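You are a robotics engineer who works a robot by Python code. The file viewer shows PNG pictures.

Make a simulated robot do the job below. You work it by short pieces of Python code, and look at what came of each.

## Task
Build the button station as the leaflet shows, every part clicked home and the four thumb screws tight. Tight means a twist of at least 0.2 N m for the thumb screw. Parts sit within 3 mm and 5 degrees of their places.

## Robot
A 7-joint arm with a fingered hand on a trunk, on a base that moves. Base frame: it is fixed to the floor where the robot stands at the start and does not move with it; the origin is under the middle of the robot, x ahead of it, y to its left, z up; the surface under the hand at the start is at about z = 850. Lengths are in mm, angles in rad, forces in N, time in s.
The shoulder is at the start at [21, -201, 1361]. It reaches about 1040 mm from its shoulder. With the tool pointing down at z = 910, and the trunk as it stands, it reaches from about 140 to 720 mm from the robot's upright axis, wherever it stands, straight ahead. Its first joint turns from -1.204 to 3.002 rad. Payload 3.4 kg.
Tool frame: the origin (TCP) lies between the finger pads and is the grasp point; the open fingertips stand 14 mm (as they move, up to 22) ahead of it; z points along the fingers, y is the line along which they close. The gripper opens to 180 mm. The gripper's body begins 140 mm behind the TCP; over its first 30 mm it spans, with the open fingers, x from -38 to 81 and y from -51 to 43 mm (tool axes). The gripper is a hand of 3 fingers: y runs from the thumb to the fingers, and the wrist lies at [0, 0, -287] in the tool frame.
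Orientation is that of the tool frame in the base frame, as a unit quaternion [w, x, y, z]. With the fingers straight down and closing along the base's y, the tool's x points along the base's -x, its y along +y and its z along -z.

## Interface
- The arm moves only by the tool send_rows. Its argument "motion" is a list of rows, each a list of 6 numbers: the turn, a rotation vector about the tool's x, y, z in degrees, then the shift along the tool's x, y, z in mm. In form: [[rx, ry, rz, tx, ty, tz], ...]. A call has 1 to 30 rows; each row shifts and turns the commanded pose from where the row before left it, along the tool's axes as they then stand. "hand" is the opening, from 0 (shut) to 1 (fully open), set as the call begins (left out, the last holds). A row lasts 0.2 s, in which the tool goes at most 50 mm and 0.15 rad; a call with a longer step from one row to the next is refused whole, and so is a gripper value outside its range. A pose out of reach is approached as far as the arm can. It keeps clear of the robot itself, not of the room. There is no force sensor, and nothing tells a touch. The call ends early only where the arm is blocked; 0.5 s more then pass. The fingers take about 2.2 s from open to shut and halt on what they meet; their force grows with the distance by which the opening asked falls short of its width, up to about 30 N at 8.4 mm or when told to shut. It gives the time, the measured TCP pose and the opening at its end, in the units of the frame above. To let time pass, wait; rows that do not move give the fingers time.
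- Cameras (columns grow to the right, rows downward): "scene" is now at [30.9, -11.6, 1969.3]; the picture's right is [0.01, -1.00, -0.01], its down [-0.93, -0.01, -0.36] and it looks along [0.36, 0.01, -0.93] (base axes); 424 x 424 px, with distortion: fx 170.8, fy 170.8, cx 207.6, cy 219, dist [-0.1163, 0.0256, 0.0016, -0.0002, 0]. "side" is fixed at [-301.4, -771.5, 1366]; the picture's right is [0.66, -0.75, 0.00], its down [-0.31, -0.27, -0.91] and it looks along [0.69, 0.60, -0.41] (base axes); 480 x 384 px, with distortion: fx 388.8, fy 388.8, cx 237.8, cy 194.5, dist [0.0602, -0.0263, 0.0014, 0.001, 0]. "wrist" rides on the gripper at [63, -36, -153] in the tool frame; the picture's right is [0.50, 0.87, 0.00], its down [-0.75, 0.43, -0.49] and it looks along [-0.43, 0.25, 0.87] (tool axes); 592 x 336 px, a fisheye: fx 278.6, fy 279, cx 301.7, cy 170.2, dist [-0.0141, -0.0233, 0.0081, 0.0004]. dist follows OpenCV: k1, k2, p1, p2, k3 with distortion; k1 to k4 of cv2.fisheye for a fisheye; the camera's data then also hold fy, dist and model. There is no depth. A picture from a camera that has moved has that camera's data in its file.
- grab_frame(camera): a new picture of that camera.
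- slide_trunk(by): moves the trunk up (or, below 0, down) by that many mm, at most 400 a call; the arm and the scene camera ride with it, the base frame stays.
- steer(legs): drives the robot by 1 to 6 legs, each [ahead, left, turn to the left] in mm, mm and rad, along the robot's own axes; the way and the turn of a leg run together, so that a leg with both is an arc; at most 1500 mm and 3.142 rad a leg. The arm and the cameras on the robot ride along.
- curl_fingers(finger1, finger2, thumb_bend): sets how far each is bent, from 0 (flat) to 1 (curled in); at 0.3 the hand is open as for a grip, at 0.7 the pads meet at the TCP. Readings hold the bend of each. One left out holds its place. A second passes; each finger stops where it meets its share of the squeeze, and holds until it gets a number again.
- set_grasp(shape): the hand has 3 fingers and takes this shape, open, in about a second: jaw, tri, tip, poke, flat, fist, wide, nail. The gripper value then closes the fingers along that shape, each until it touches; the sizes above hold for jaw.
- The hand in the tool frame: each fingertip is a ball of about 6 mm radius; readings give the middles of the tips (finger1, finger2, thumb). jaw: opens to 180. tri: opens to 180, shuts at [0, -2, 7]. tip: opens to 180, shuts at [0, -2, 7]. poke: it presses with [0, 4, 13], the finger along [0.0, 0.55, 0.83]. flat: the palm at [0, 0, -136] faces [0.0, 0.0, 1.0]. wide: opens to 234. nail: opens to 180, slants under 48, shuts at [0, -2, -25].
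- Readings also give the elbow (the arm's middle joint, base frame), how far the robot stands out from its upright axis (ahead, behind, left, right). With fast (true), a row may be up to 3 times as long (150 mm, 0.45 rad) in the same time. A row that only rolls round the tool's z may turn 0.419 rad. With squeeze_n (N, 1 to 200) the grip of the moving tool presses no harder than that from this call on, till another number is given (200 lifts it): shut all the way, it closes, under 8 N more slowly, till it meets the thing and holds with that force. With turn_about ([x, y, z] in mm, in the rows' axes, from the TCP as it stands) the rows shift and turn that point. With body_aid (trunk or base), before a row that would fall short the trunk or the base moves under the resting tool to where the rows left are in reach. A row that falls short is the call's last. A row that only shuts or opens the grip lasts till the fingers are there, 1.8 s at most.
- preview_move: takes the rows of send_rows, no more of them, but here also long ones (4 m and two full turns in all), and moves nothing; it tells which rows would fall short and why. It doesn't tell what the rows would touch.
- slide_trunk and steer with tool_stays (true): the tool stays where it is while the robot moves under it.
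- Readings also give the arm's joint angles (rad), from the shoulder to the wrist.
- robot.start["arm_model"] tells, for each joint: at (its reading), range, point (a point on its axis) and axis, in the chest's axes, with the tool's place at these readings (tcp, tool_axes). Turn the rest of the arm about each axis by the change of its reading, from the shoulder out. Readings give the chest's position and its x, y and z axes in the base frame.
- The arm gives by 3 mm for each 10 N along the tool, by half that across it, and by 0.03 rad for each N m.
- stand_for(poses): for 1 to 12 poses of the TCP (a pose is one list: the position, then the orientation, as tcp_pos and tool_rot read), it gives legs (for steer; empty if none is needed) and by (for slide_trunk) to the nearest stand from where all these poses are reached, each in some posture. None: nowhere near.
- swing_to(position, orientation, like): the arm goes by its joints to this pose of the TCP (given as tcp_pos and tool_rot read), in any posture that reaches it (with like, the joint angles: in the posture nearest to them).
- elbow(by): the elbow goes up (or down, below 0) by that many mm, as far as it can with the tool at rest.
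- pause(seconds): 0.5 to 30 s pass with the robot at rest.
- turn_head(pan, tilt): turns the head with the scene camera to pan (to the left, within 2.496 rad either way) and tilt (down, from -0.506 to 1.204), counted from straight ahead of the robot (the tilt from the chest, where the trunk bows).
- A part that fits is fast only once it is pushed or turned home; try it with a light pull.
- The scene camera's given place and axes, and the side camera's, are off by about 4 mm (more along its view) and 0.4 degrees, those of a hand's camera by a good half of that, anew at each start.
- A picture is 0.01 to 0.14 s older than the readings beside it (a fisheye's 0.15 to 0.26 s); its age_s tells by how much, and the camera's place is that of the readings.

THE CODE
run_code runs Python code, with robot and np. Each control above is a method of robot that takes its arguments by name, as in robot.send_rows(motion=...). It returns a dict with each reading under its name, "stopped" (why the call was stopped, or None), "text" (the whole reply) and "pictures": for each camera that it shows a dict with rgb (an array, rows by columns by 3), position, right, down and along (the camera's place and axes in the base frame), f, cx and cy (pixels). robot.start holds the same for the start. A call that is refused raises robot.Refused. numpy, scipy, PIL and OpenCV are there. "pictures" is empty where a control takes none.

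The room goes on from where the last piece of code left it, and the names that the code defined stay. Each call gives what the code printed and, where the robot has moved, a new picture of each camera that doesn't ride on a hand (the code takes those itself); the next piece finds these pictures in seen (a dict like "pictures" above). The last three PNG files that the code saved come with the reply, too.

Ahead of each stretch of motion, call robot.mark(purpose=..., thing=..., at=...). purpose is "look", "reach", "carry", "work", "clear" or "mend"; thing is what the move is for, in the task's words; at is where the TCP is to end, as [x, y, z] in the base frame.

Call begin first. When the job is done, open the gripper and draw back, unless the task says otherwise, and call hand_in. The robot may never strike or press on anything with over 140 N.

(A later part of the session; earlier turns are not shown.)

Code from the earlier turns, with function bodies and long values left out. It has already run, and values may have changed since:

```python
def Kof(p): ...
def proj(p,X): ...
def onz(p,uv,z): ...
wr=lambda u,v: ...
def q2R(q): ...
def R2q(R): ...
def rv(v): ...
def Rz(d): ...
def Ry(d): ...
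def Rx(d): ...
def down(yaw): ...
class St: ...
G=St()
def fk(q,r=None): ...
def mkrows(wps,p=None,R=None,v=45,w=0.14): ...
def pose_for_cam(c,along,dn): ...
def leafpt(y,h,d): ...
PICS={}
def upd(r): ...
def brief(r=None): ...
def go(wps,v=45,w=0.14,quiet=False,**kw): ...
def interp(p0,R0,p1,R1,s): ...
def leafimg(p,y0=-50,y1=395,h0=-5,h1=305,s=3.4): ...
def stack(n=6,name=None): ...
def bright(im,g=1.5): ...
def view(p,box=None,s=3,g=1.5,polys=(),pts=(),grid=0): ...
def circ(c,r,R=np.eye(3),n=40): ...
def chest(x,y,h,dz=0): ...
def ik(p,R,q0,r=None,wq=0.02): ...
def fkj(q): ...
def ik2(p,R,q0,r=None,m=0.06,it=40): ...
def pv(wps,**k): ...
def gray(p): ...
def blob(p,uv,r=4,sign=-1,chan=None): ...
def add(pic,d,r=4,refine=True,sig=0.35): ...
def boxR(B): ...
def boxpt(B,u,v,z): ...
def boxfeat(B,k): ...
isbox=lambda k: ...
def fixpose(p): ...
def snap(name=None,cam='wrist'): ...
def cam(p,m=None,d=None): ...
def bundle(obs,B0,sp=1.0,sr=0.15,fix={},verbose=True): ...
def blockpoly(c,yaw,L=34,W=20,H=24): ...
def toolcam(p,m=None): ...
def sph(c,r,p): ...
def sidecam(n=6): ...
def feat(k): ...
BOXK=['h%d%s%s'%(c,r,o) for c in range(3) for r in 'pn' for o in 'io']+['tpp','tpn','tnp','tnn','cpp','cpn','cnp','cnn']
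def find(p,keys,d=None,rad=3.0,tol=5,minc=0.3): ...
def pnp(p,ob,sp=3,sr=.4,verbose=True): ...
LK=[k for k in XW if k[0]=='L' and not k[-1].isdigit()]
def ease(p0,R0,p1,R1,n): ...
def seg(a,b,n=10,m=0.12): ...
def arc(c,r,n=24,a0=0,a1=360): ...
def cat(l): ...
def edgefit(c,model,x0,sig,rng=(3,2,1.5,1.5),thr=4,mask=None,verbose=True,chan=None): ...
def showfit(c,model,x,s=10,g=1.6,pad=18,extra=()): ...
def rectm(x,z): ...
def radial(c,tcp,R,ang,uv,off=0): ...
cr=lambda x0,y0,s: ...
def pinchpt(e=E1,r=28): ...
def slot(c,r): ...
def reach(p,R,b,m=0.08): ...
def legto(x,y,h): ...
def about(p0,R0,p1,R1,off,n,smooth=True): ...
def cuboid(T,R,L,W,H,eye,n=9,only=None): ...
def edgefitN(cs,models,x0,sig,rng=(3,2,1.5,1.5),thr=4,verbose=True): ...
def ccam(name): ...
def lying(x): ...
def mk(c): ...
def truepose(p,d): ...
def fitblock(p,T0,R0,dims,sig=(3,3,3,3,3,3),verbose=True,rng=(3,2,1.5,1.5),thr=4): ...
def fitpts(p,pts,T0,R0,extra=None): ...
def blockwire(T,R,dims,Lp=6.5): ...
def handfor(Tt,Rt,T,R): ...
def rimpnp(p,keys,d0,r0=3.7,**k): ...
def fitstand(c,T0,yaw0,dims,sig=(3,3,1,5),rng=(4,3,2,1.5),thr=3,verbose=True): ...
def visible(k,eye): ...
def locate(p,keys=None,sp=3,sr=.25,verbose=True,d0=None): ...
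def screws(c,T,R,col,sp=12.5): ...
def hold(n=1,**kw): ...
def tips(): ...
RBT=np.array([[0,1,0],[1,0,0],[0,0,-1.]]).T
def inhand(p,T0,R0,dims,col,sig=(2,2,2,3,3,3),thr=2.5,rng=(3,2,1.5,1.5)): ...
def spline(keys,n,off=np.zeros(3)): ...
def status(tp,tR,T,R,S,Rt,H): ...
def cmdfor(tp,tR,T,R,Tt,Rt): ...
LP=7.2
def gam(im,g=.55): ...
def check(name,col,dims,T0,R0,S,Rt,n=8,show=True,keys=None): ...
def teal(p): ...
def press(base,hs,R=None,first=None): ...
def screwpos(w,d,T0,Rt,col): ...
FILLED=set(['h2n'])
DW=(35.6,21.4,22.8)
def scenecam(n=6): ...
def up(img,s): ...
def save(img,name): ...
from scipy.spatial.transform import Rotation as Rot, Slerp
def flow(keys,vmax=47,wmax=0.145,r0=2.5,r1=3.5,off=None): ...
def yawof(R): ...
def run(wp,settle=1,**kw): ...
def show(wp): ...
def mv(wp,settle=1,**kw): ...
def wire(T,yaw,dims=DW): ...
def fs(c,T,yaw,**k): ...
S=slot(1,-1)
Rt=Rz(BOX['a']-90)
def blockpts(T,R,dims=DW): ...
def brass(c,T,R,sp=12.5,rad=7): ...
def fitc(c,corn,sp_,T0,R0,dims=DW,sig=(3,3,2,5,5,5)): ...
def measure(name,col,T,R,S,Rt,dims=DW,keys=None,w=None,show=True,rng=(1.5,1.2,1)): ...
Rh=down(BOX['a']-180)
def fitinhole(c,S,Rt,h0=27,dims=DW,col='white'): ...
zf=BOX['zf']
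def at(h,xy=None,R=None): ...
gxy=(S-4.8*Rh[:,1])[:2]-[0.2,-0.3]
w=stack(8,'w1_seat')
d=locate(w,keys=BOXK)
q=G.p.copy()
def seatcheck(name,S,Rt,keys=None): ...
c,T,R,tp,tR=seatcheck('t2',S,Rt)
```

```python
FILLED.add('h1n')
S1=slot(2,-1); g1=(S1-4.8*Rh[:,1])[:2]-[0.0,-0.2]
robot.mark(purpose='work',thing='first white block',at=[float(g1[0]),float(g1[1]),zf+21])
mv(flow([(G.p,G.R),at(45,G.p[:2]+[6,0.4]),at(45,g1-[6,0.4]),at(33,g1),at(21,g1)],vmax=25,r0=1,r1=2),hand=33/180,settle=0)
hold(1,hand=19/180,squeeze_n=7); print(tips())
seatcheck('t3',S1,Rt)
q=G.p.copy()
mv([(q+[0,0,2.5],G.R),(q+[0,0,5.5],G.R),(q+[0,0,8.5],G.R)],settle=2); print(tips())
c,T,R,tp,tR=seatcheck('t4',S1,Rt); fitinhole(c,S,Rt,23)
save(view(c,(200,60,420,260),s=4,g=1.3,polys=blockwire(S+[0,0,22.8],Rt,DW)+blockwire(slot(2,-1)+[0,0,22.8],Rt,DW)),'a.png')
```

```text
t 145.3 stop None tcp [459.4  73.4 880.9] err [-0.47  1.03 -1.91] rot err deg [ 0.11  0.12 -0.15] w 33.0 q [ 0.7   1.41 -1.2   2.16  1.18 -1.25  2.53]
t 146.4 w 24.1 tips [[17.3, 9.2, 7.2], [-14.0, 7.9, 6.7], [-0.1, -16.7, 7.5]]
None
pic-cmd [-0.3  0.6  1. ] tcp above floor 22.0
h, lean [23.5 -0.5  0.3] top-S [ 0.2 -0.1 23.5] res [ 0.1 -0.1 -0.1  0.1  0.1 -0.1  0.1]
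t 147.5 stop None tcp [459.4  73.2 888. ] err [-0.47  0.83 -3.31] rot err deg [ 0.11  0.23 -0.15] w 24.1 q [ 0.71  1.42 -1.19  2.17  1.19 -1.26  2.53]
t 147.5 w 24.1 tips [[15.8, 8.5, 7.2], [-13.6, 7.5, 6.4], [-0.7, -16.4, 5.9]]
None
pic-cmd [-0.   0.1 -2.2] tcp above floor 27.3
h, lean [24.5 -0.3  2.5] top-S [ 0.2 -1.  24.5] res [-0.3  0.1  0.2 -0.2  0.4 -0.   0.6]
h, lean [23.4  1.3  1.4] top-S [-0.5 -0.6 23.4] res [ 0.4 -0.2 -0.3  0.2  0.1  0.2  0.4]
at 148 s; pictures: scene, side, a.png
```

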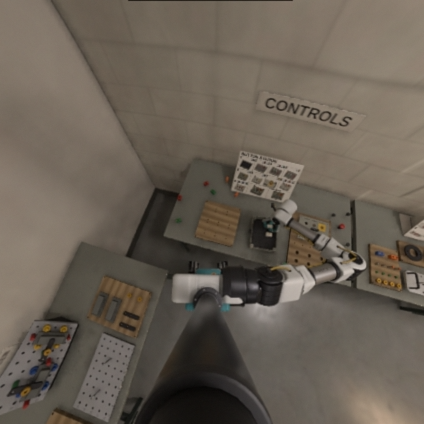

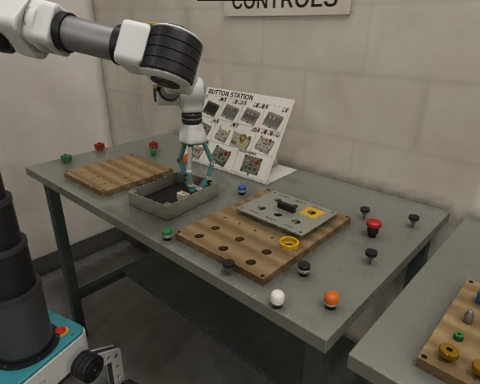

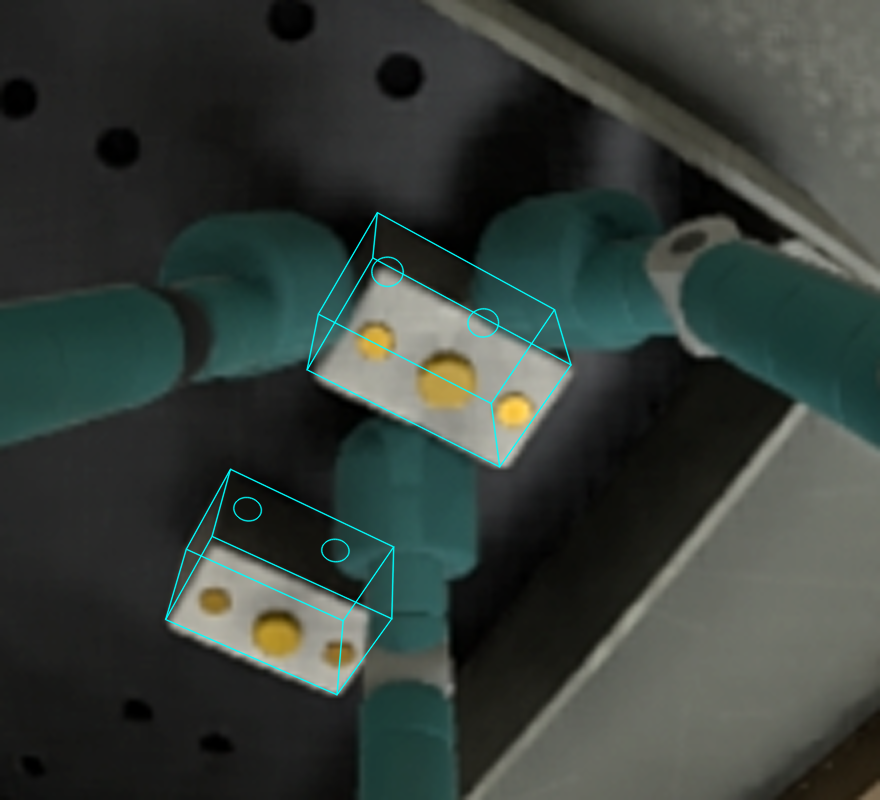

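```python
hold(2,hand=33/180)
w=stack(12,'t5'); d=locate(w,keys=BOXK); tp,tR=truepose(w,d); c=cam(w,None,d); print(tp-G.p)
fitinhole(c,S1,Rt,23); fitinhole(c,S,Rt,23)
for nm in ['t3','t4','t2','t1','w1_seat','w1_rel']:
    ww=PICS[nm]; print(nm); dd=locate(ww,keys=BOXK); cc=cam(ww,None,dd)
    for s_ in (S1,S):
        try: fitinhole(cc,s_,Rt,23)
        except Exception as e: print('-')
save(view(c,(200,20,420,260),s=4,g=1.6,polys=blockwire(S+[0,0,22.8],Rt,DW)+blockwire(slot(2,-1)+[0,0,22.8],Rt,DW)),'a.png')
```

```text
loc d [ 0.85 -1.04  2.44  0.08 -0.29 -0.14] sd [0.12 0.11 0.26 0.12 0.1  0.05] n 12 med 0.31 []
[ 0.34 -0.3   2.33]
h, lean [24.8 -0.6  3.6] top-S [ 0.4 -1.5 24.8] res [ 0.1 -0.1 -0.2  0.1  0.5 -0.1  0.9]
h, lean [23.3  1.1  1.5] top-S [-0.4 -0.7 23.2] res [ 0.4 -0.2 -0.3  0.2  0.1  0.1  0.4]
t3
loc d [ 0.4   0.5   1.65  0.11 -0.21 -0.11] sd [0.1  0.1  0.24 0.13 0.09 0.06] n 10 med 0.29 []
h, lean [23.5 -0.5  0.3] top-S [ 0.2 -0.1 23.5] res [ 0.1 -0.1 -0.1  0.1  0.1 -0.1  0.1]
h, lean [23.3  1.2  1.6] top-S [-0.5 -0.7 23.3] res [ 0.6 -0.2 -0.5  0.3  0.1  0.2  0.4]
t4
loc d [-0.07  0.37  2.76  0.13 -0.39 -0.27] sd [0.1  0.1  0.26 0.13 0.1  0.05] n 11 med 0.23 []
h, lean [24.5 -0.3  2.5] top-S [ 0.2 -1.  24.5] res [-0.3  0.1  0.2 -0.2  0.4 -0.   0.6]
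h, lean [23.4  1.3  1.4] top-S [-0.5 -0.6 23.4] res [ 0.4 -0.2 -0.3  0.2  0.1  0.2  0.4]
t2
loc d [ 0.93 -0.52 -1.4   0.25 -0.13 -0.33] sd [0.11 0.11 0.18 0.16 0.11 0.05] n 8 med 0.24 []
h, lean [23.3 -0.4  0.6] top-S [ 0.2 -0.2 23.3] res [-0.2  0.3  0.2 -0.3  0.1 -0.1  0.2]
h, lean [23.   0.7  1.7] top-S [-0.2 -0.7 22.9] res [-0.1 -0.   0.   0.  -0.   0.1  0.4]
t1
loc d [ 0.91 -0.64  0.7   0.3  -0.18 -0.33] sd [0.09 0.09 0.17 0.15 0.1  0.04] n 8 med 0.18 []
h, lean [23.  -0.4  0.9] top-S [ 0.2 -0.3 23. ] res [-0.2  0.3  0.3 -0.3 -0.  -0.1  0.2]
h, lean [22.1  0.9 -0.3] top-S [-0.4  0.1 22.1] res [ 0.6 -0.3 -0.4  0.4 -0.2  0.1 -0.1]
w1_seat
loc d [ 0.63 -1.92  4.66  0.14 -0.2  -0.34] sd [0.1  0.09 0.17 0.14 0.11 0.05] n 8 med 0.18 []
h, lean [23.4 -0.3  0.6] top-S [ 0.1 -0.2 23.4] res [-0.1  0.2  0.1 -0.2  0.1 -0.   0.1]
h, lean [22.5  0.6 -0.6] top-S [-0.2  0.2 22.5] res [ 0.3 -0.2 -0.2  0.2 -0.1  0.1 -0.1]
w1_rel
loc d [ 1.15 -0.24  1.09  0.27 -0.12 -0.18] sd [0.19 0.25 0.22 0.23 0.15 0.06] n 8 med 0.13 []
h, lean [23.1 -0.6  0.7] top-S [ 0.2 -0.3 23. ] res [-0.   0.   0.  -0.   0.  -0.1  0.2]
h, lean [26.5 -2.6 -3.9] top-S [ 1.   1.9 26.4] res [ 0.3  0.1 -0.3 -0.1  0.9 -0.3 -1. ]
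at 149 s; pictures: scene, side, a.png
```

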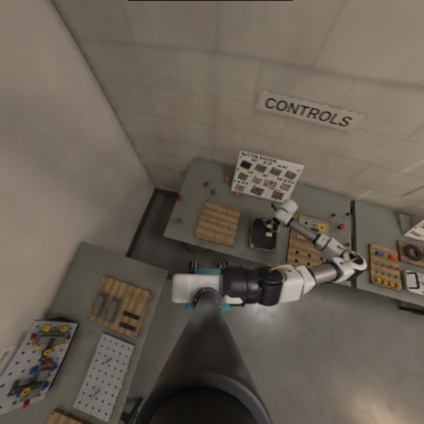

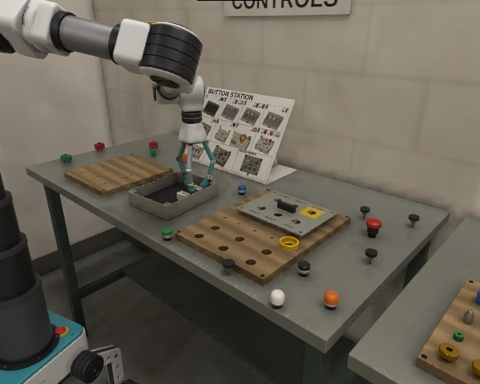

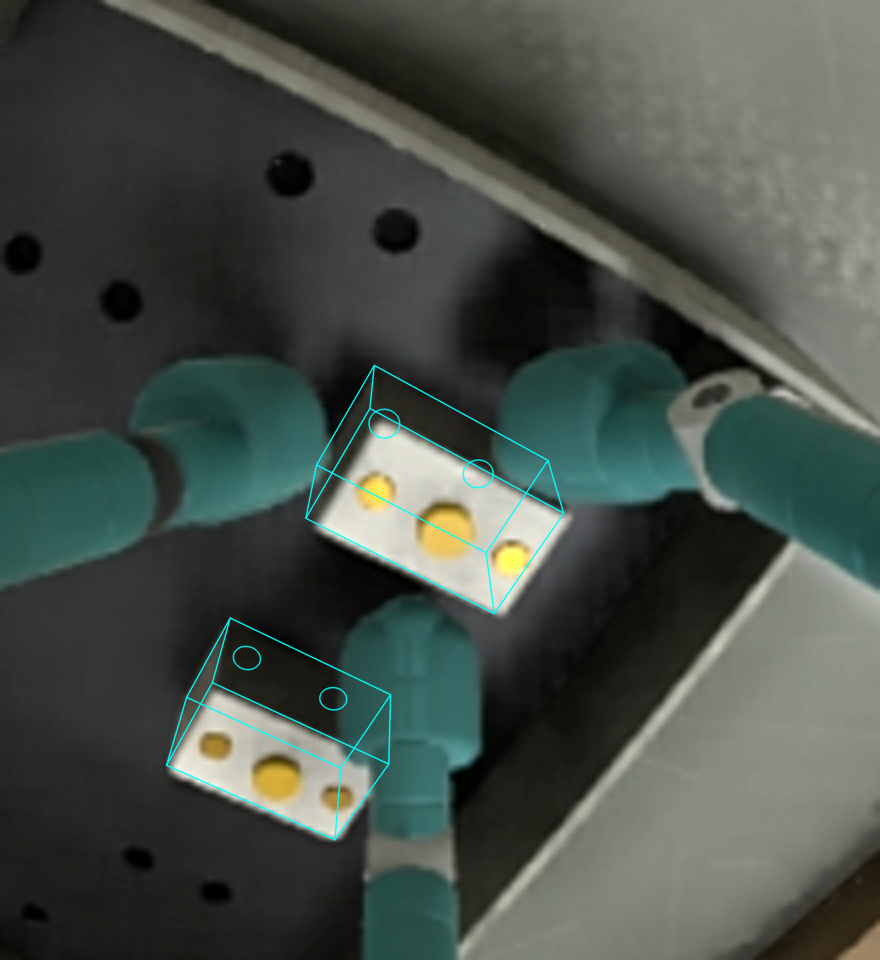

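```python
robot.mark(purpose='mend',thing='white blocks',at=[float(g1[0]),float(g1[1]),zf+39])
x1=(S1-4.0*Rh[:,1])[:2]; x2=(S-4.0*Rh[:,1])[:2]
mv([at(38,x1),at(49,x1),at(54,x1)],settle=0)
mv([at(54,x1)]+[at(h,x1) for h in (47,41,35,29,24,20,18)],hand=0,squeeze_n=20); print(tips())
w=stack(8,'p1'); d=locate(w,keys=BOXK); tp,tR=truepose(w,d); print(tp-G.p,tp[2]-zf)
mv([at(28,x1),at(42,x1),at(49,x1+(x2-x1)*0.2),at(50,x1+(x2-x1)*0.6),at(49,x1+(x2-x1)*0.92),at(46,x2)]+[at(h,x2) for h in (41,35,29,24,20,18)]); print(tips())
w=stack(8,'p2'); d=locate(w,keys=BOXK); tp,tR=truepose(w,d); print(tp-G.p,tp[2]-zf); c=cam(w,None,d); fitinhole(c,S1,Rt,23)
save(view(c,(200,20,420,260),s=4,g=1.6,polys=blockwire(S+[0,0,22.8],Rt,DW)+blockwire(slot(2,-1)+[0,0,22.8],Rt,DW)),'a.png')
```

```text
t 149.9 stop None tcp [460.6  72.3 914.8] err [ 0.68  0.93 -1.01] rot err deg [ 0.11  0.   -0.27] w 34.4 q [ 0.74  1.45 -1.15  2.2   1.24 -1.3   2.52]
t 153.3 stop None tcp [460.2  71.2 898.4] err [ 0.28 -0.17 18.59] rot err deg [-0.09 -0.81 -0.15] w 2.6 q [ 0.75  1.42 -1.22  2.16  1.19 -1.25  2.52]
t 153.3 w 2.6 tips [[4.3, 0.7, 5.0], [-2.8, 0.2, 4.7], [-0.2, -5.1, 6.4]]
None
loc d [ 1.12 -1.79  2.98  0.08 -0.25 -0.2 ] sd [0.11 0.12 0.28 0.13 0.11 0.05] n 10 med 0.21 []
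[ 0.55 -0.38 21.33] 39.3320589906607
t 156.0 stop None tcp [401.9  67.9 899.2] err [-0.33  0.61 19.39] rot err deg [-0.2  -0.81 -0.15] w 3.3 q [ 0.67  1.54 -1.25  2.32  1.11 -1.17  2.62]
t 156.0 w 3.3 tips [[4.9, 0.0, 4.9], [-2.8, 0.2, 4.7], [-0.2, -5.1, 6.4]]
None
loc d [-0.29  1.59  2.17  0.15 -0.03 -0.28] sd [0.12 0.12 0.19 0.15 0.11 0.05] n 8 med 0.2 []
[-0.57  0.28 21.02] 39.02195209945444
h, lean [23.1 -0.3  0.7] top-S [ 0.1 -0.3 23.1] res [-0.1  0.1  0.1 -0.1  0.  -0.   0.2]
at 156 s; pictures: scene, side, a.png
```

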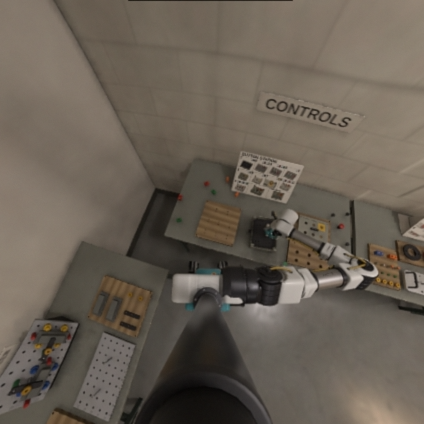

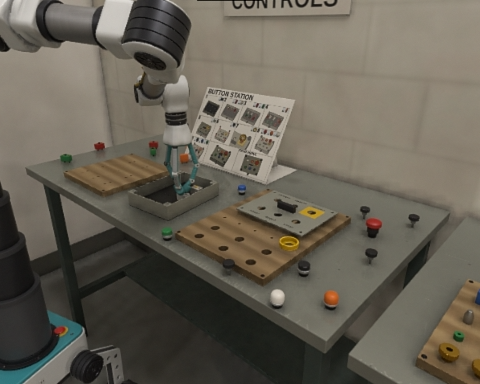

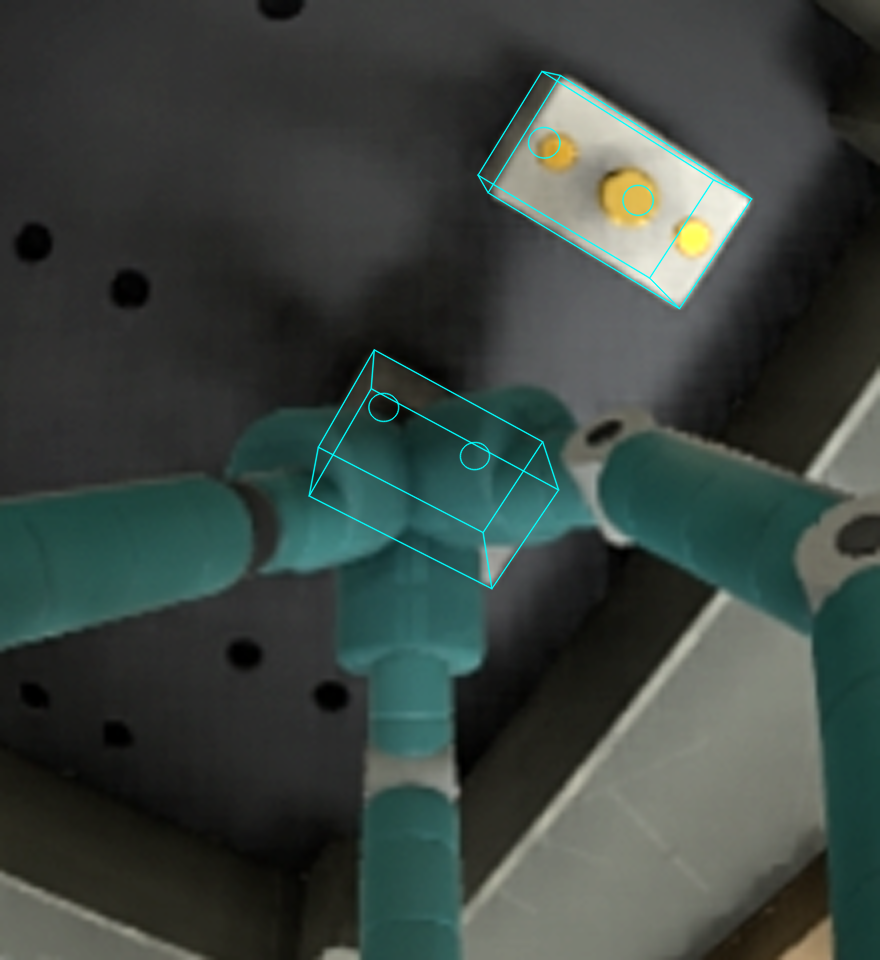

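```python
wh=PICS['w1_hover']; dh=locate(wh,keys=LK,verbose=False); ch=cam(wh,None,dh)
Tr,yr=fs(ch,[518,728.5,882],15)
Tg2,yg2=fs(ch,[622.6,504.3,882],55)
A=view(ch,(220,260,280,315),s=10,g=1.8,polys=wire(Tr,yr)); B=view(ch,(60,230,120,285),s=10,g=1.8,polys=wire(Tg2,yg2))
save(np.hstack([A,B]),'a.png')
Rg=down(yr-90); hv=Tr-4.8*Rg[:,1]; hv[2]=918
p0=G.p.copy();R0=G.R.copy()
keys=[(p0,R0),(np.array([p0[0],p0[1],930]),R0),(np.array([425,220,950.]),down(-150)),(np.array([490,600,945.]),down(-90)),(hv,Rg)]
wp=flow(keys); print(len(wp)); pv(wp,v=50,w=0.15); pv(wp+[(hv-[0,0,38],Rg)],v=50,w=0.15)
```

```text
fit [517.09 727.15 882.04  10.13] sd [1.25 0.44 0.87 0.92] n 30 med|e| 0.3
fit [627.81 501.84 880.37  57.42] sd [1.77 0.67 0.9  0.56] n 68 med|e| 0.13
19
19 every row is in reach
fingertips at the last pose, as now bent (base frame): [[516.0, 731.0, 914.0], [518.0, 723.0, 914.0], [512.0, 725.0, 913.0]]
20 every row is in reach
fingertips at the last pose, as now bent (base frame): [[516.0, 731.0, 876.0], [518.0, 723.0, 876.0], [511.0, 725.0, 875.0]]
at 156 s; pictures: scene, side, a.png
```

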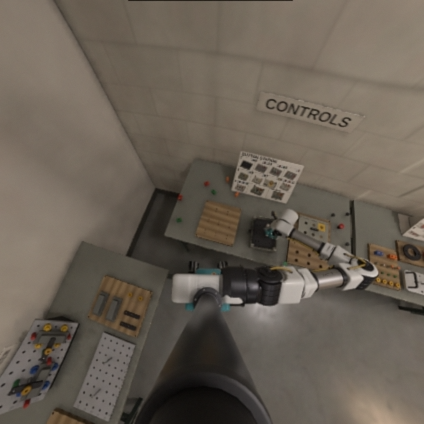

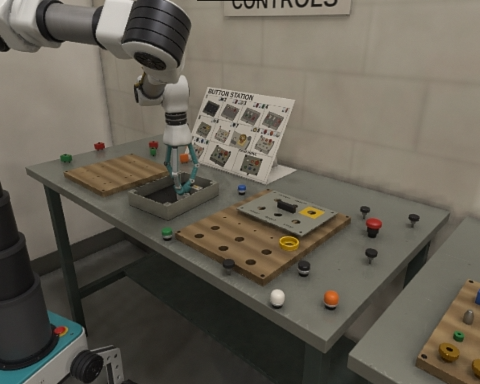

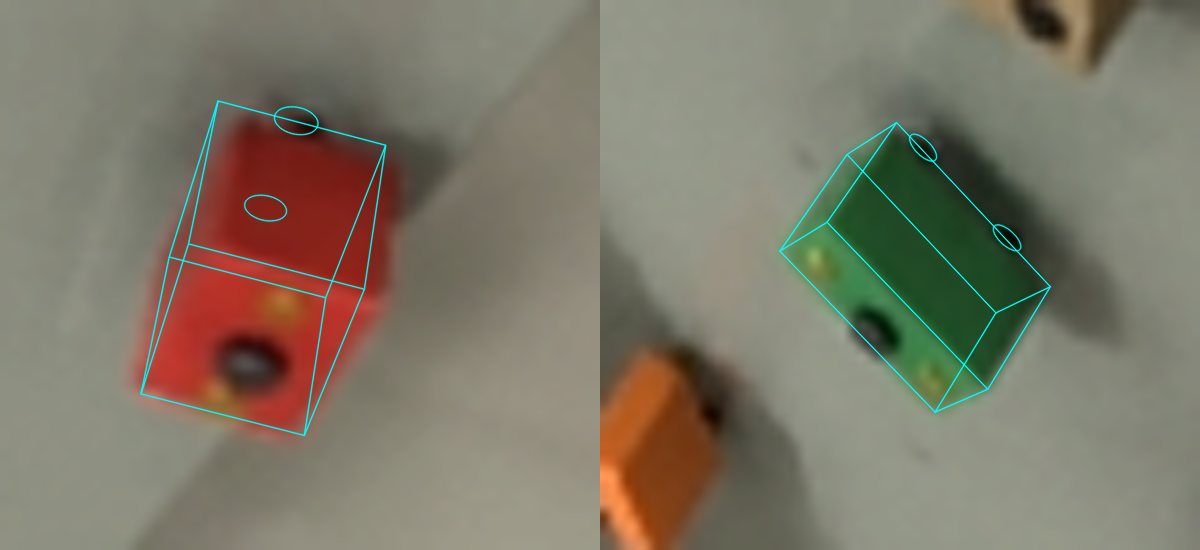

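```python
a=onz(ch,np.array([220+28.3-0.5,260+30.3-0.5]),883); b=onz(ch,np.array([220+22-0.5,260+39.7-0.5]),883); print(a,b,np.degrees(np.arctan2(*(b-a)[[1,0]])))
yr=float(np.degrees(np.arctan2(*(b-a)[[1,0]]))); Tr=(a+b)/2; Tr[2]=882
Rg=down(yr-90); hv=Tr-4.8*Rg[:,1]; hv[2]=908
robot.mark(purpose='reach',thing='red block',at=[float(hv[0]),float(hv[1]),882])
mv([at(28),at(40),at(50)],settle=0)
p0=G.p.copy()
keys=[(p0,R0),(np.array([p0[0]+3,p0[1]+25,940]),down(-172)),(np.array([425,240,950.]),down(-148)),(np.array([495,640,942.]),down(yr-90-8)),(hv+[0,0,14],Rg),(hv,Rg)]
wp=flow(keys,r0=1.5); print(len(wp))
mv(wp,hand=33/180,squeeze_n=7,settle=2)
w=stack(8,'r1_hover'); save(up(w['rgb'],2),'w.png')
```

```text
[504.79 727.05 883.  ] [529.28 728.08 883.  ] 2.400021477668026
t 157.2 stop None tcp [401.8  66.8 911.5] err [-0.43 -0.49 -0.31] rot err deg [ 0.23  0.01 -0.15] w 0.0 q [ 0.68  1.56 -1.22  2.35  1.16 -1.2   2.61]
18
t 162.1 stop None tcp [516.4 727.2 907.4] err [ 4.16 -0.17 -0.6 ] rot err deg [ 0.17 -0.16 -0.29] w 31.8 q [ 1.23 -0.26 -1.48  0.88  1.2  -1.48  1.34]
at 162 s; pictures: scene, side, w.png
```

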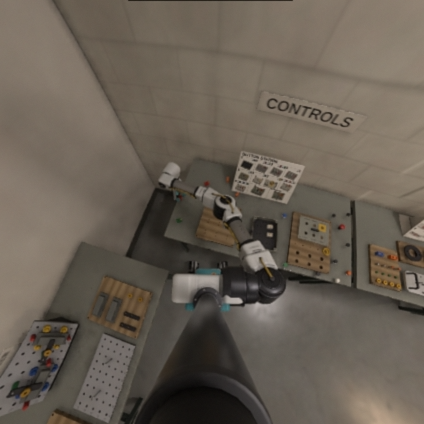

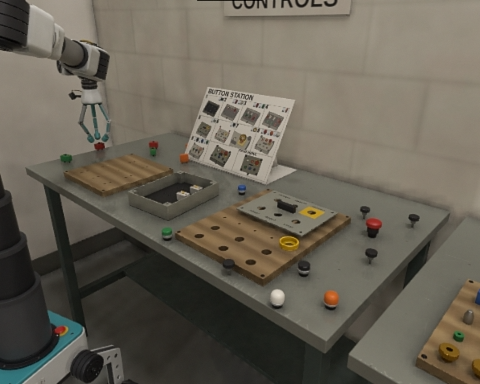

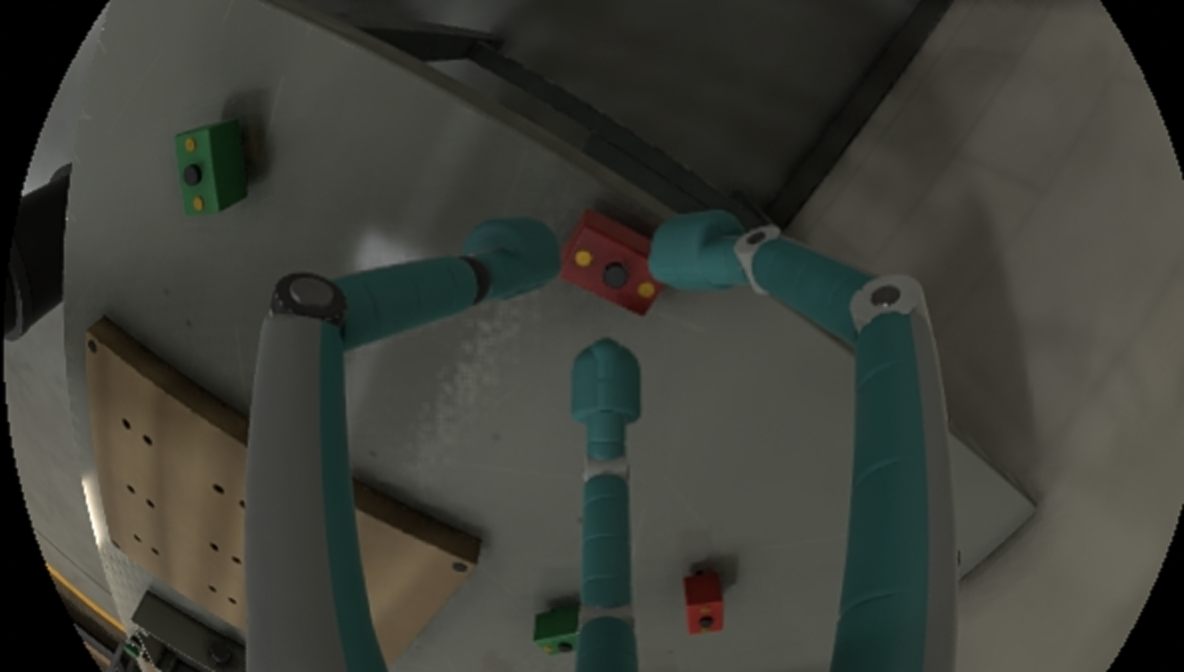

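```python
def standfit(w,T,yaw,d=None,name='a.png'):
    """standing block: screws first, then edges"""
    c=cam(w,None,d); R=Rz(yaw); T=np.array(T,float)
    sp=brass(c,T,R); a,b=[onz(c,u,T[2]+0.9) for u in sp]
    T1=(a+b)/2; T1[2]=T[2]; y1=np.degrees(np.arctan2(*(b-a)[[1,0]])); print('screws',T1.round(1),round(y1,1),'spacing',np.linalg.norm(b-a).round(2))
    T2,y2=fs(c,T1,y1,sig=(1,1,0.7,2))
    uv=proj(c,T2)[0].astype(int)
    if name: save(view(c,(uv[0]-45,uv[1]-48,uv[0]+45,uv[1]+38),s=8,g=1.7,polys=wire(T2,y2)),name)
    return T1,y1,T2,y2
try:
    d=locate(w,keys=LK)
except Exception as e: print(e); d=None
tp,tR=truepose(w,d); print(tp-G.p,yawof(tR)-yawof(G.R))
T1,y1,T2,y2=standfit(w,Tr,yr,d); print('in tool',tR.T@(T1-tp),tR.T@(T2-tp))
c=cam(w,None,d)
a=onz(c,np.array([705/2,610/2])-.25,883); b=onz(c,np.array([706/2,622/2])-.25,885.3); print('red2',a,b)
```

```text
loc d [-1.36  1.17  2.25  0.05  0.01 -0.19] sd [0.9  1.66 1.54 0.18 0.2  0.14] n 7 med 0.21 [('Lg', [1.0, 0.5])]
[ 2.48 -0.37  2.51] -0.5979941152237984
screws [518.9 727.2 882. ] 3.3 spacing 25.02
fit [518.97 726.94 881.03   4.28] sd [0.12 0.2  0.55 0.32] n 53 med|e| 0.21
in tool [-0.02  4.15 28.52] [-0.29  4.22 29.48]
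red2 [675.33 580.03 883.  ] [682.38 572.03 885.3 ]
at 162 s; pictures: a.png
```

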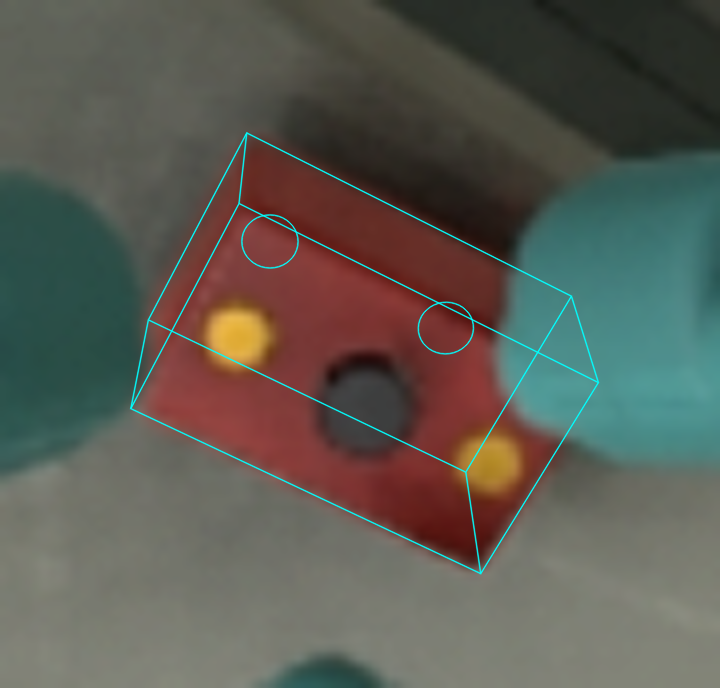

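```python
def descend_grip(T,yaw,tp,tR,yoff=6.2,ztop=0.4,hand=19):
    # T, yaw: the standing block in the picture frame
    dy=((yaw-90)-yawof(tR)+90)%180-90
    Rn=Rz(dy)@G.R; tRn=Rz(dy)@tR
    want=T-tRn@np.array([0,yoff,ztop]); q=G.p+(want-tp)
    h=G.p[2]-q[2]
    keys=[(G.p,G.R),(np.array([q[0],q[1],q[2]+min(16,h*0.6)]),Rn),(q,Rn)]
    mv(flow(keys,vmax=11,r0=1,r1=1.5),settle=0)
    hold(1,hand=hand/180,squeeze_n=7); tips()
def gripcheck(name,col,yoff=6.2):
    w=stack(8,name); tc=toolcam(w); T=np.array([0,yoff,0.]); R=RBT
    sp=brass(tc,T,R); T,R,x,e=fitc(tc,{},sp,T,R,DW,sig=(2,2,0.7,0.7,0.7,3))
    r=inhand(w,T,R,DW,col,rng=(1.5,1.2,1))
    save(view(tc,(245,90,375,205),s=7,g=1.7,polys=blockwire(r[0],r[1],DW)),'a.png')
    return r[0],r[1]
descend_grip((T1+T2)/2,(y1+y2)/2,tp,tR)
Tin,Rin=gripcheck('r1_grip','red')
```

```text
t 163.4 stop None tcp [515.  728.1 879. ] err [ 4.74  1.07 -0.4 ] rot err deg [ 0.23  0.25 -0.56] w 31.8 q [ 1.19 -0.29 -1.5   0.79  1.19 -1.44  1.27]
t 164.2 w 23.8 tips [[15.4, 9.0, 6.4], [-15.9, 9.5, 6.4], [-0.4, -15.8, 7.4]]
fit [-0.83  0.46  1.7   4.09  0.88  0.4 ] sd [0.14 0.09 0.35 0.32 0.36 0.24] n 62 med|e| 0.14
screws: scale 0.9733 T [-0.98  5.76 -2.72] yaw -0.79
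T [-2.7   6.75  1.39] rot [4.09 0.72 0.38] pins mid [-0.61  6.38 30.61]
at 164 s; pictures: scene, side, a.png
```

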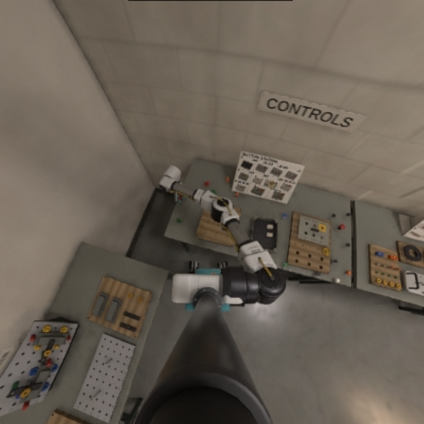

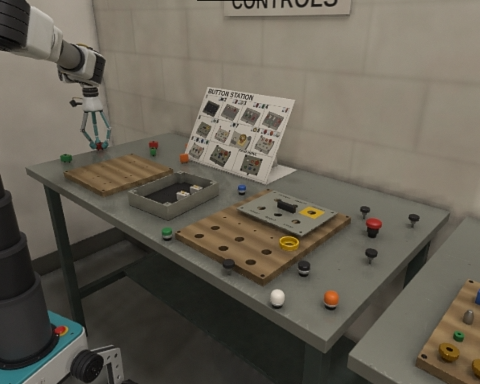

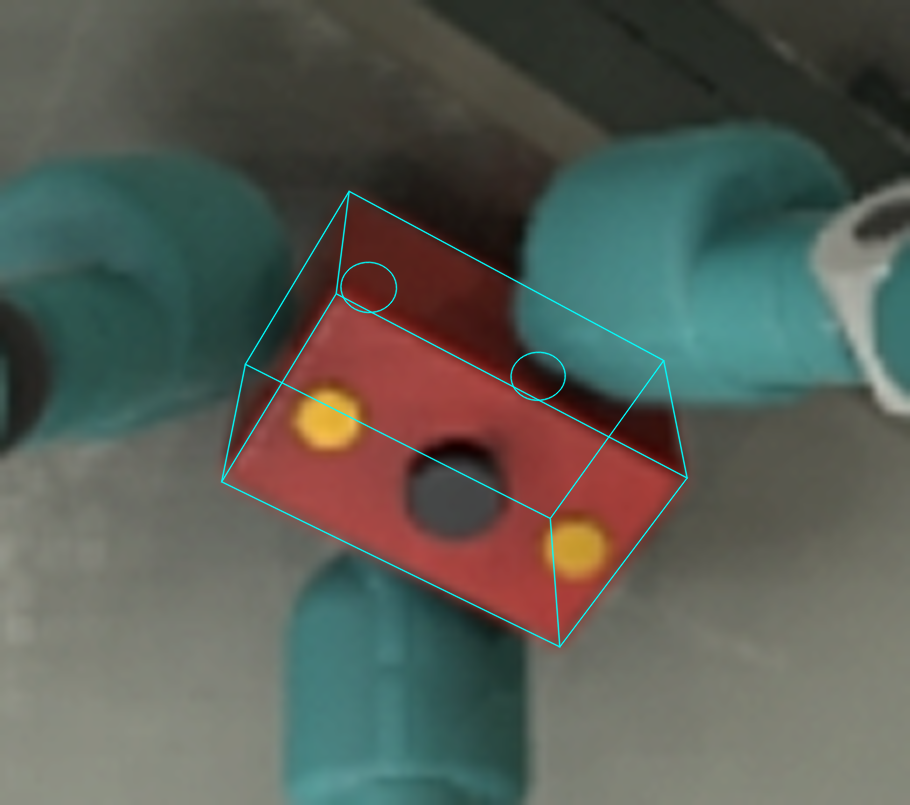

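```python
S=slot(0,-1)
Tin=np.array([-1.4,7.3,-0.6]); Rin=RBT.copy()
hov=S+[0,0,22.8+7.2+5]-Rh@Tin-np.array([0.1,-0.6,2.8])
p0=G.p.copy();R0=G.R.copy()
keys=[(p0,R0),(p0+[-1,-2,40],R0),(np.array([470,560,948.]),down(-112)),(np.array([395,215,944.]),down(-165)),(np.array([356,98,917.]),Rh),(hov+[0.5,1,12],Rh),(hov,Rh)]
wp=flow(keys,r1=6); print(len(wp)); show(wp[:3]); show(wp[-9:]); pv(wp,v=50,w=0.15)
```

```text
21
[510. 727. 888.] -85.6 0.0
[510. 726. 915.] -85.6 0.0
[501. 693. 934.] -90.6 0.0
[407. 262. 945.] -159.2 0.0
[396. 219. 944.] -164.6 0.0
[383. 177. 940.] -169.2 0.0
[371. 139. 931.] -173.3 0.0
[360. 110. 921.] -175.6 0.0
[352.  86. 914.] -175.9 0.0
[347.  70. 908.] -175.9 0.0
[346.  67. 897.] -175.9 0.0
[346.  67. 893.] -175.9 0.0
21 every row is in reach
fingertips at the last pose, as now bent (base frame): [[360.0, 60.0, 886.0], [329.0, 58.0, 886.0], [344.0, 84.0, 886.0]]
at 164 s; pictures: scene, side
```

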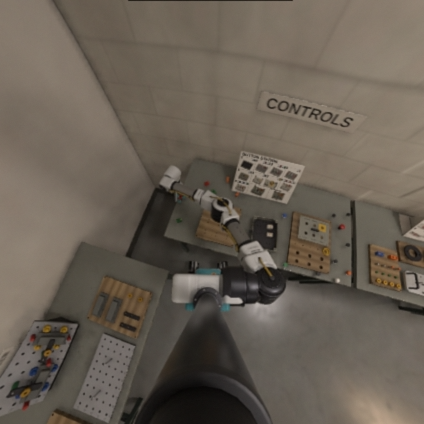

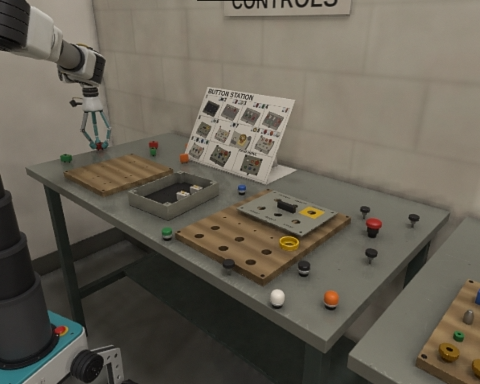

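```python
robot.mark(purpose='carry',thing='red block',at=list(map(float,hov-[0,0,9])))
mv(wp,settle=2); tips()
import cv2
from scipy.ndimage import gaussian_filter, map_coordinates
def render_fit(c,polyfn,x0,sig,mask=None,ss=4,blur=0.75,pad=5,verbose=True,it=12):
    """polyfn(x)-> list of (label, 3D polygon) painted in order. Per-label colour (with a linear trend) and a local background are estimated."""
    img=c['rgb'].astype(float)
    uv=np.vstack([proj(c,np.array(P)) for l,P in polyfn(x0)])
    x0_,y0_=np.floor(uv.min(0)-pad-3).astype(int); x1_,y1_=np.ceil(uv.max(0)+pad+3).astype(int)
    x0_=max(x0_,0);y0_=max(y0_,0);x1_=min(x1_,img.shape[1]);y1_=min(y1_,img.shape[0])
    I=img[y0_:y1_,x0_:x1_]; H,W=I.shape[:2]
    labs=sorted(set(l for l,P in polyfn(x0)))
    def cover(x):
        L=np.zeros((H*ss,W*ss),np.uint8)
        for l,P in polyfn(x):
            q=(proj(c,np.array(P))-[x0_,y0_]+0.5)*ss-0.5
            cv2.fillPoly(L,[np.round(q*16).astype(np.int32)],labs.index(l)+1,shift=4)
        C=np.stack([(L==k).astype(np.float32).reshape(H,ss,W,ss).mean((1,3)) for k in range(len(labs)+1)])
        return np.stack([gaussian_filter(a,blur) for a in C])
    M=np.ones((H,W),bool) if mask is None else ~mask[y0_:y1_,x0_:x1_]
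    x=np.array(x0,float); sig=np.array(sig,float); step=np.minimum(sig,0.4*np.ones(len(x)))*np.where(np.arange(len(x))>=3,2.5,1)
    for k in range(it):
        C=cover(x); cols=[]
        for a in C:
            wgt=((a>0.93)&M)*1.0+((a>0.6)&M)*0.02+a*1e-4
            s=2.5
            cols.append(np.stack([(gaussian_filter(I[...,j]*wgt,s)+1e-3*gaussian_filter(I[...,j]*wgt,4*s))/(gaussian_filter(wgt,s)+1e-3*gaussian_filter(wgt,4*s)+1e-12) for j in range(3)],-1))
        cols=np.array(cols); mod=lambda C:(C[...,None]*cols).sum(0)
        r=(I-mod(C)); lum=mod(C).mean(-1,keepdims=True); sd=2+0.06*lum
        wt=(M[...,None]/sd)/np.sqrt(1+((r/sd)**2).mean(-1,keepdims=True)/4)
        J=np.stack([((mod(cover(x+step[i]*np.eye(len(x))[i]))-mod(cover(x-step[i]*np.eye(len(x))[i])))/(2*step[i])*wt).ravel() for i in range(len(x))],1)/6
        e=(r*wt).ravel()/6
        A=J.T@J+np.diag(1/sig**2); dx=np.linalg.solve(A,J.T@e-(x-x0)/sig**2); x=x+dx*1.2
        if np.abs(dx/step).max()<0.05: break
    if verbose: print('rfit',(x-x0).round(2),'sd',np.sqrt(np.diag(np.linalg.inv(A))).round(2),'it',k)
    return x,(I,mod(cover(x)),M)
def densify(P,n=3):
    P=np.array(P); return np.vstack([P[i]+(P[(i+1)%len(P)]-P[i])*t for i in range(len(P)) for t in np.arange(n)/n])
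def boxfaces(T,R,dims,eye,tag='f'):
    b=blockpts(T,R,dims); F=[([(-1,-1,0),(1,-1,0),(1,1,0),(-1,1,0)],R[:,2]),([(1,-1,0),(1,1,0),(1,1,1),(1,-1,1)],R[:,0]),([(-1,-1,0),(-1,1,0),(-1,1,1),(-1,-1,1)],-R[:,0]),([(-1,1,0),(1,1,0),(1,1,1),(-1,1,1)],R[:,1]),([(-1,-1,0),(1,-1,0),(1,-1,1),(-1,-1,1)],-R[:,1])]
    return [(tag+str(i),densify([b[k] for k in ks]),n@(eye-b[ks[0]])>0) for i,(ks,n) in enumerate(F)]
def disc(T,R,r,n=20): t=np.arange(n)*2*np.pi/n; return T+np.outer(np.cos(t),R[:,0])*r+np.outer(np.sin(t),R[:,1])*r
def blockpolys(T,R,eye,dims,vis):
    out=[(l,P) for (l,P,v),u in zip(boxfaces(T,R,dims,eye),vis) if u]
    for s in(-1,1):
        for h in(0,0.5,1.0): out.append(('s%d'%s,disc(T+R@[s*12.5,0,h],R,2.45)))
    for h in np.linspace(0,3,5): out.append(('c',disc(T+R@[0,0,h],R,3.9)))
    return out
def tealmask(p,grow=2):
    I=p['rgb'].astype(float); r,g,b=I[...,0],I[...,1],I[...,2]
    m=(g>r*1.22+3)&(b>r*1.18+3)&(b>g*0.78)
    return cv2.dilate(m.astype(np.uint8),np.ones((2*grow+1,2*grow+1),np.uint8))>0
def rblock(c,T0,R0,dims=DW,sig=(2,2,2,3,3,3),name='a.png',fitdims=False):
    eye=c['position']; vis=[v for l,P,v in boxfaces(T0,R0,dims,eye)]
    pose=lambda x:(T0+x[:3],R0@Rot.from_rotvec(x[3:6],degrees=True).as_matrix())
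    fn=lambda x:blockpolys(*pose(x),eye,np.array(dims)+(x[6:9] if fitdims else 0),vis)
    x,(I,Mo,M)=render_fit(c,fn,np.zeros(9 if fitdims else 6),list(sig)+([1,1,1] if fitdims else []),mask=tealmask(c))
    if name: 
        g=lambda A:255*(np.clip(A,0,255)/255)**0.6
        save(up(np.hstack([g(I),g(Mo)*M[...,None],128+4*(I-Mo)*M[...,None]]).astype(np.float32),5),name)
    T,R=pose(x); return T,R
w=stack(10,'r1_c1'); tc=toolcam(w)
T,R,x,e=fitc(tc,{},brass(tc,Tin,Rin),Tin,Rin,DW,sig=(2,2,0.7,0.7,0.7,3)); print(T,x)
Ta,Ra=rblock(tc,T,R); print(Ta,Rot.from_matrix(RBT.T@Ra).as_rotvec(degrees=True),Ta+Ra@[0,0,-30])
r=inhand(w,T,R,DW,'red',rng=(1.5,1.2,1))
```

```text
t 169.7 stop None tcp [343.7  67.9 893.6] err [-1.91  0.71  0.19] rot err deg [ 0.11  0.23 -0.15] w 23.5 q [ 0.52  1.64 -1.25  2.46  1.   -1.09  2.72]
t 169.7 w 23.5 tips [[15.4, 9.0, 6.4], [-15.1, 9.0, 6.1], [0.5, -14.7, 6.6]]
[-1.86  8.18 -0.82] [-0.46  0.88 -0.22  0.   -0.12  0.08]
rfit [-0.42  0.37  1.16  1.32  1.68 -0.78] sd [0.11 0.09 0.21 0.36 0.35 0.21] it 11
[-2.28  8.55  0.34] [ 1.32  1.56 -0.69] [-1.58  7.74 30.32]
fit [-0.4   0.3   0.89  2.51  2.14 -0.15] sd [0.16 0.11 0.36 0.39 0.43 0.31] n 55 med|e| 0.16
screws: scale 0.973 T [-0.64  7.35 -4.05] yaw -0.86
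T [-2.27  8.48  0.07] rot [ 2.51  2.01 -0.07] pins mid [-0.98  7.46 29.33]
at 170 s; pictures: scene, side, a.png
```

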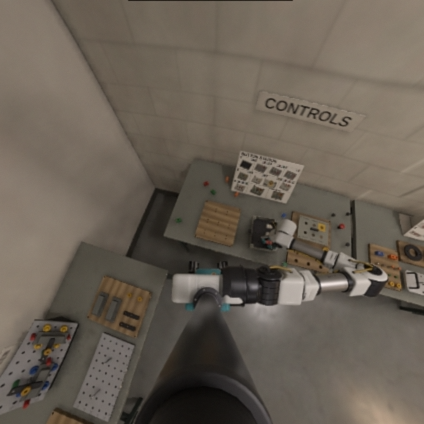

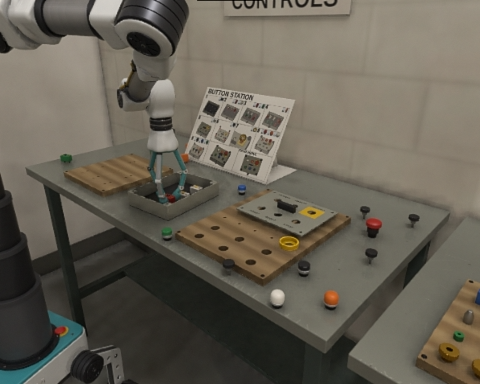

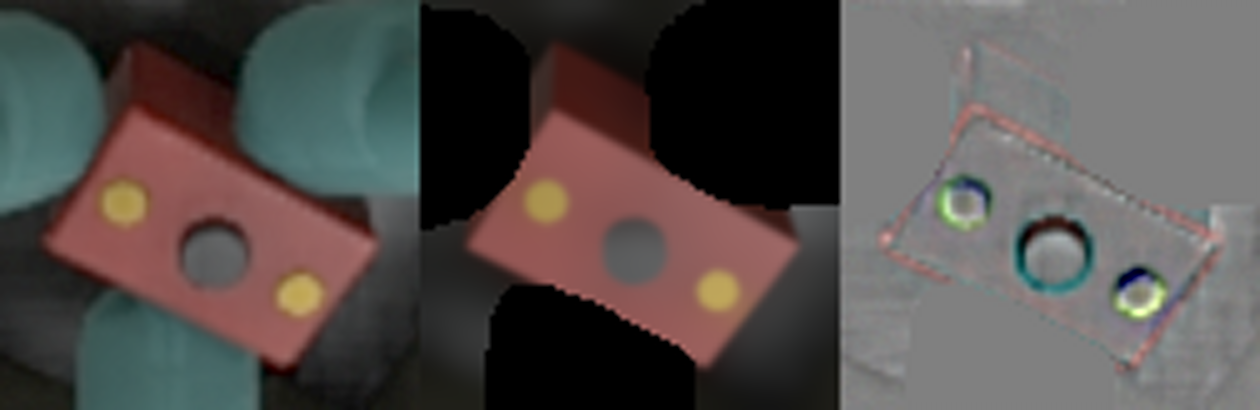

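```python
Tin=np.array([-1.7,8.2,-1.0]); Rin=RBT@Rot.from_rotvec([1.2,1.6,-0.6],degrees=True).as_matrix()
d=locate(w,keys=BOXK); tp,tR=truepose(w,d); print(tp-G.p); status(tp,tR,Tin,Rin,S,Rt,DW[2])
cp,cR=cmdfor(tp,tR,Tin,Rin,S+[0,0,DW[2]+LP],Rt); print(cp-G.p)
mv([(cp+[0,0,3],cR),(cp+[0,0,1],cR),(cp+[0,0,-1.5],cR),(cp+[0,0,-4.5],cR)],settle=2); tips()
def look_in(name,col,T,R,S,Rt,keys=None):
    w=stack(10,name); tc=toolcam(w); d=locate(w,keys=keys or BOXK); tp,tR=truepose(w,d)
    T,R,x,e=fitc(tc,{},brass(tc,T,R),T,R,DW,sig=(2,2,0.7,0.7,0.7,3))
    r=inhand(w,T,R,DW,col,rng=(1.5,1.2,1)); T,R=r[0],r[1]
    print('pic-cmd',(tp-G.p).round(2)); status(tp,tR,T,R,S,Rt,DW[2]); fitinhole(cam(w,None,d),S,Rt,28)
    save(view(tc,(245,90,375,205),s=6,g=1.7,polys=blockwire(T,R,DW)),'a.png')
    return tp,tR,T,R
tp,tR,T,R=look_in('r1_c2','red',Tin,Rin,S,Rt)
```

```text
loc d [ 0.11 -0.98  0.12  0.1   0.22 -0.26] sd [0.15 0.12 0.25 0.18 0.26 0.1 ] n 5 med 0.12 []
[-1.13  0.    1.36]
pins - holes [-1.24  0.63  3.97] tilt [ 1.81 -0.5  -0.98] top above floor 33.95
[ 1.36  0.3  -4.23]
t 170.9 stop None tcp [346.7  68.3 887.3] err [-0.26  0.81  2.61] rot err deg [ 0.18  0.12 -0.68] w 23.7 q [ 0.52  1.6  -1.24  2.45  0.98 -1.15  2.73]
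t 170.9 w 23.7 tips [[13.8, 9.4, 5.8], [-14.9, 9.7, 6.5], [-0.8, -15.1, 5.8]]
loc d [-0.44  0.09  1.04  0.13  0.21 -0.12] sd [0.14 0.1  0.25 0.17 0.27 0.1 ] n 5 med 0.17 []
fit [-0.39  0.37  1.03  1.69  1.64 -0.31] sd [0.16 0.11 0.4  0.32 0.4  0.27] n 51 med|e| 0.11
screws: scale 0.971 T [-0.99  8.04 -4.75] yaw -0.49
T [-2.67  9.29 -0.35] rot [ 2.89  2.97 -0.57] pins mid [-1.18  7.78 28.88]
pic-cmd [-0.36  1.06  4.54]
pins - holes [ 0.77  0.63 -1.89] tilt [ 1.43 -1.83 -0.36] top above floor 28.08
h, lean [29.9 -1.1 -1.1] top-S [ 0.5  0.6 29.9] res [ 0.4 -0.1 -0.3  0.2  0.5 -0.1 -0.3]
at 171 s; pictures: scene, side, a.png
```

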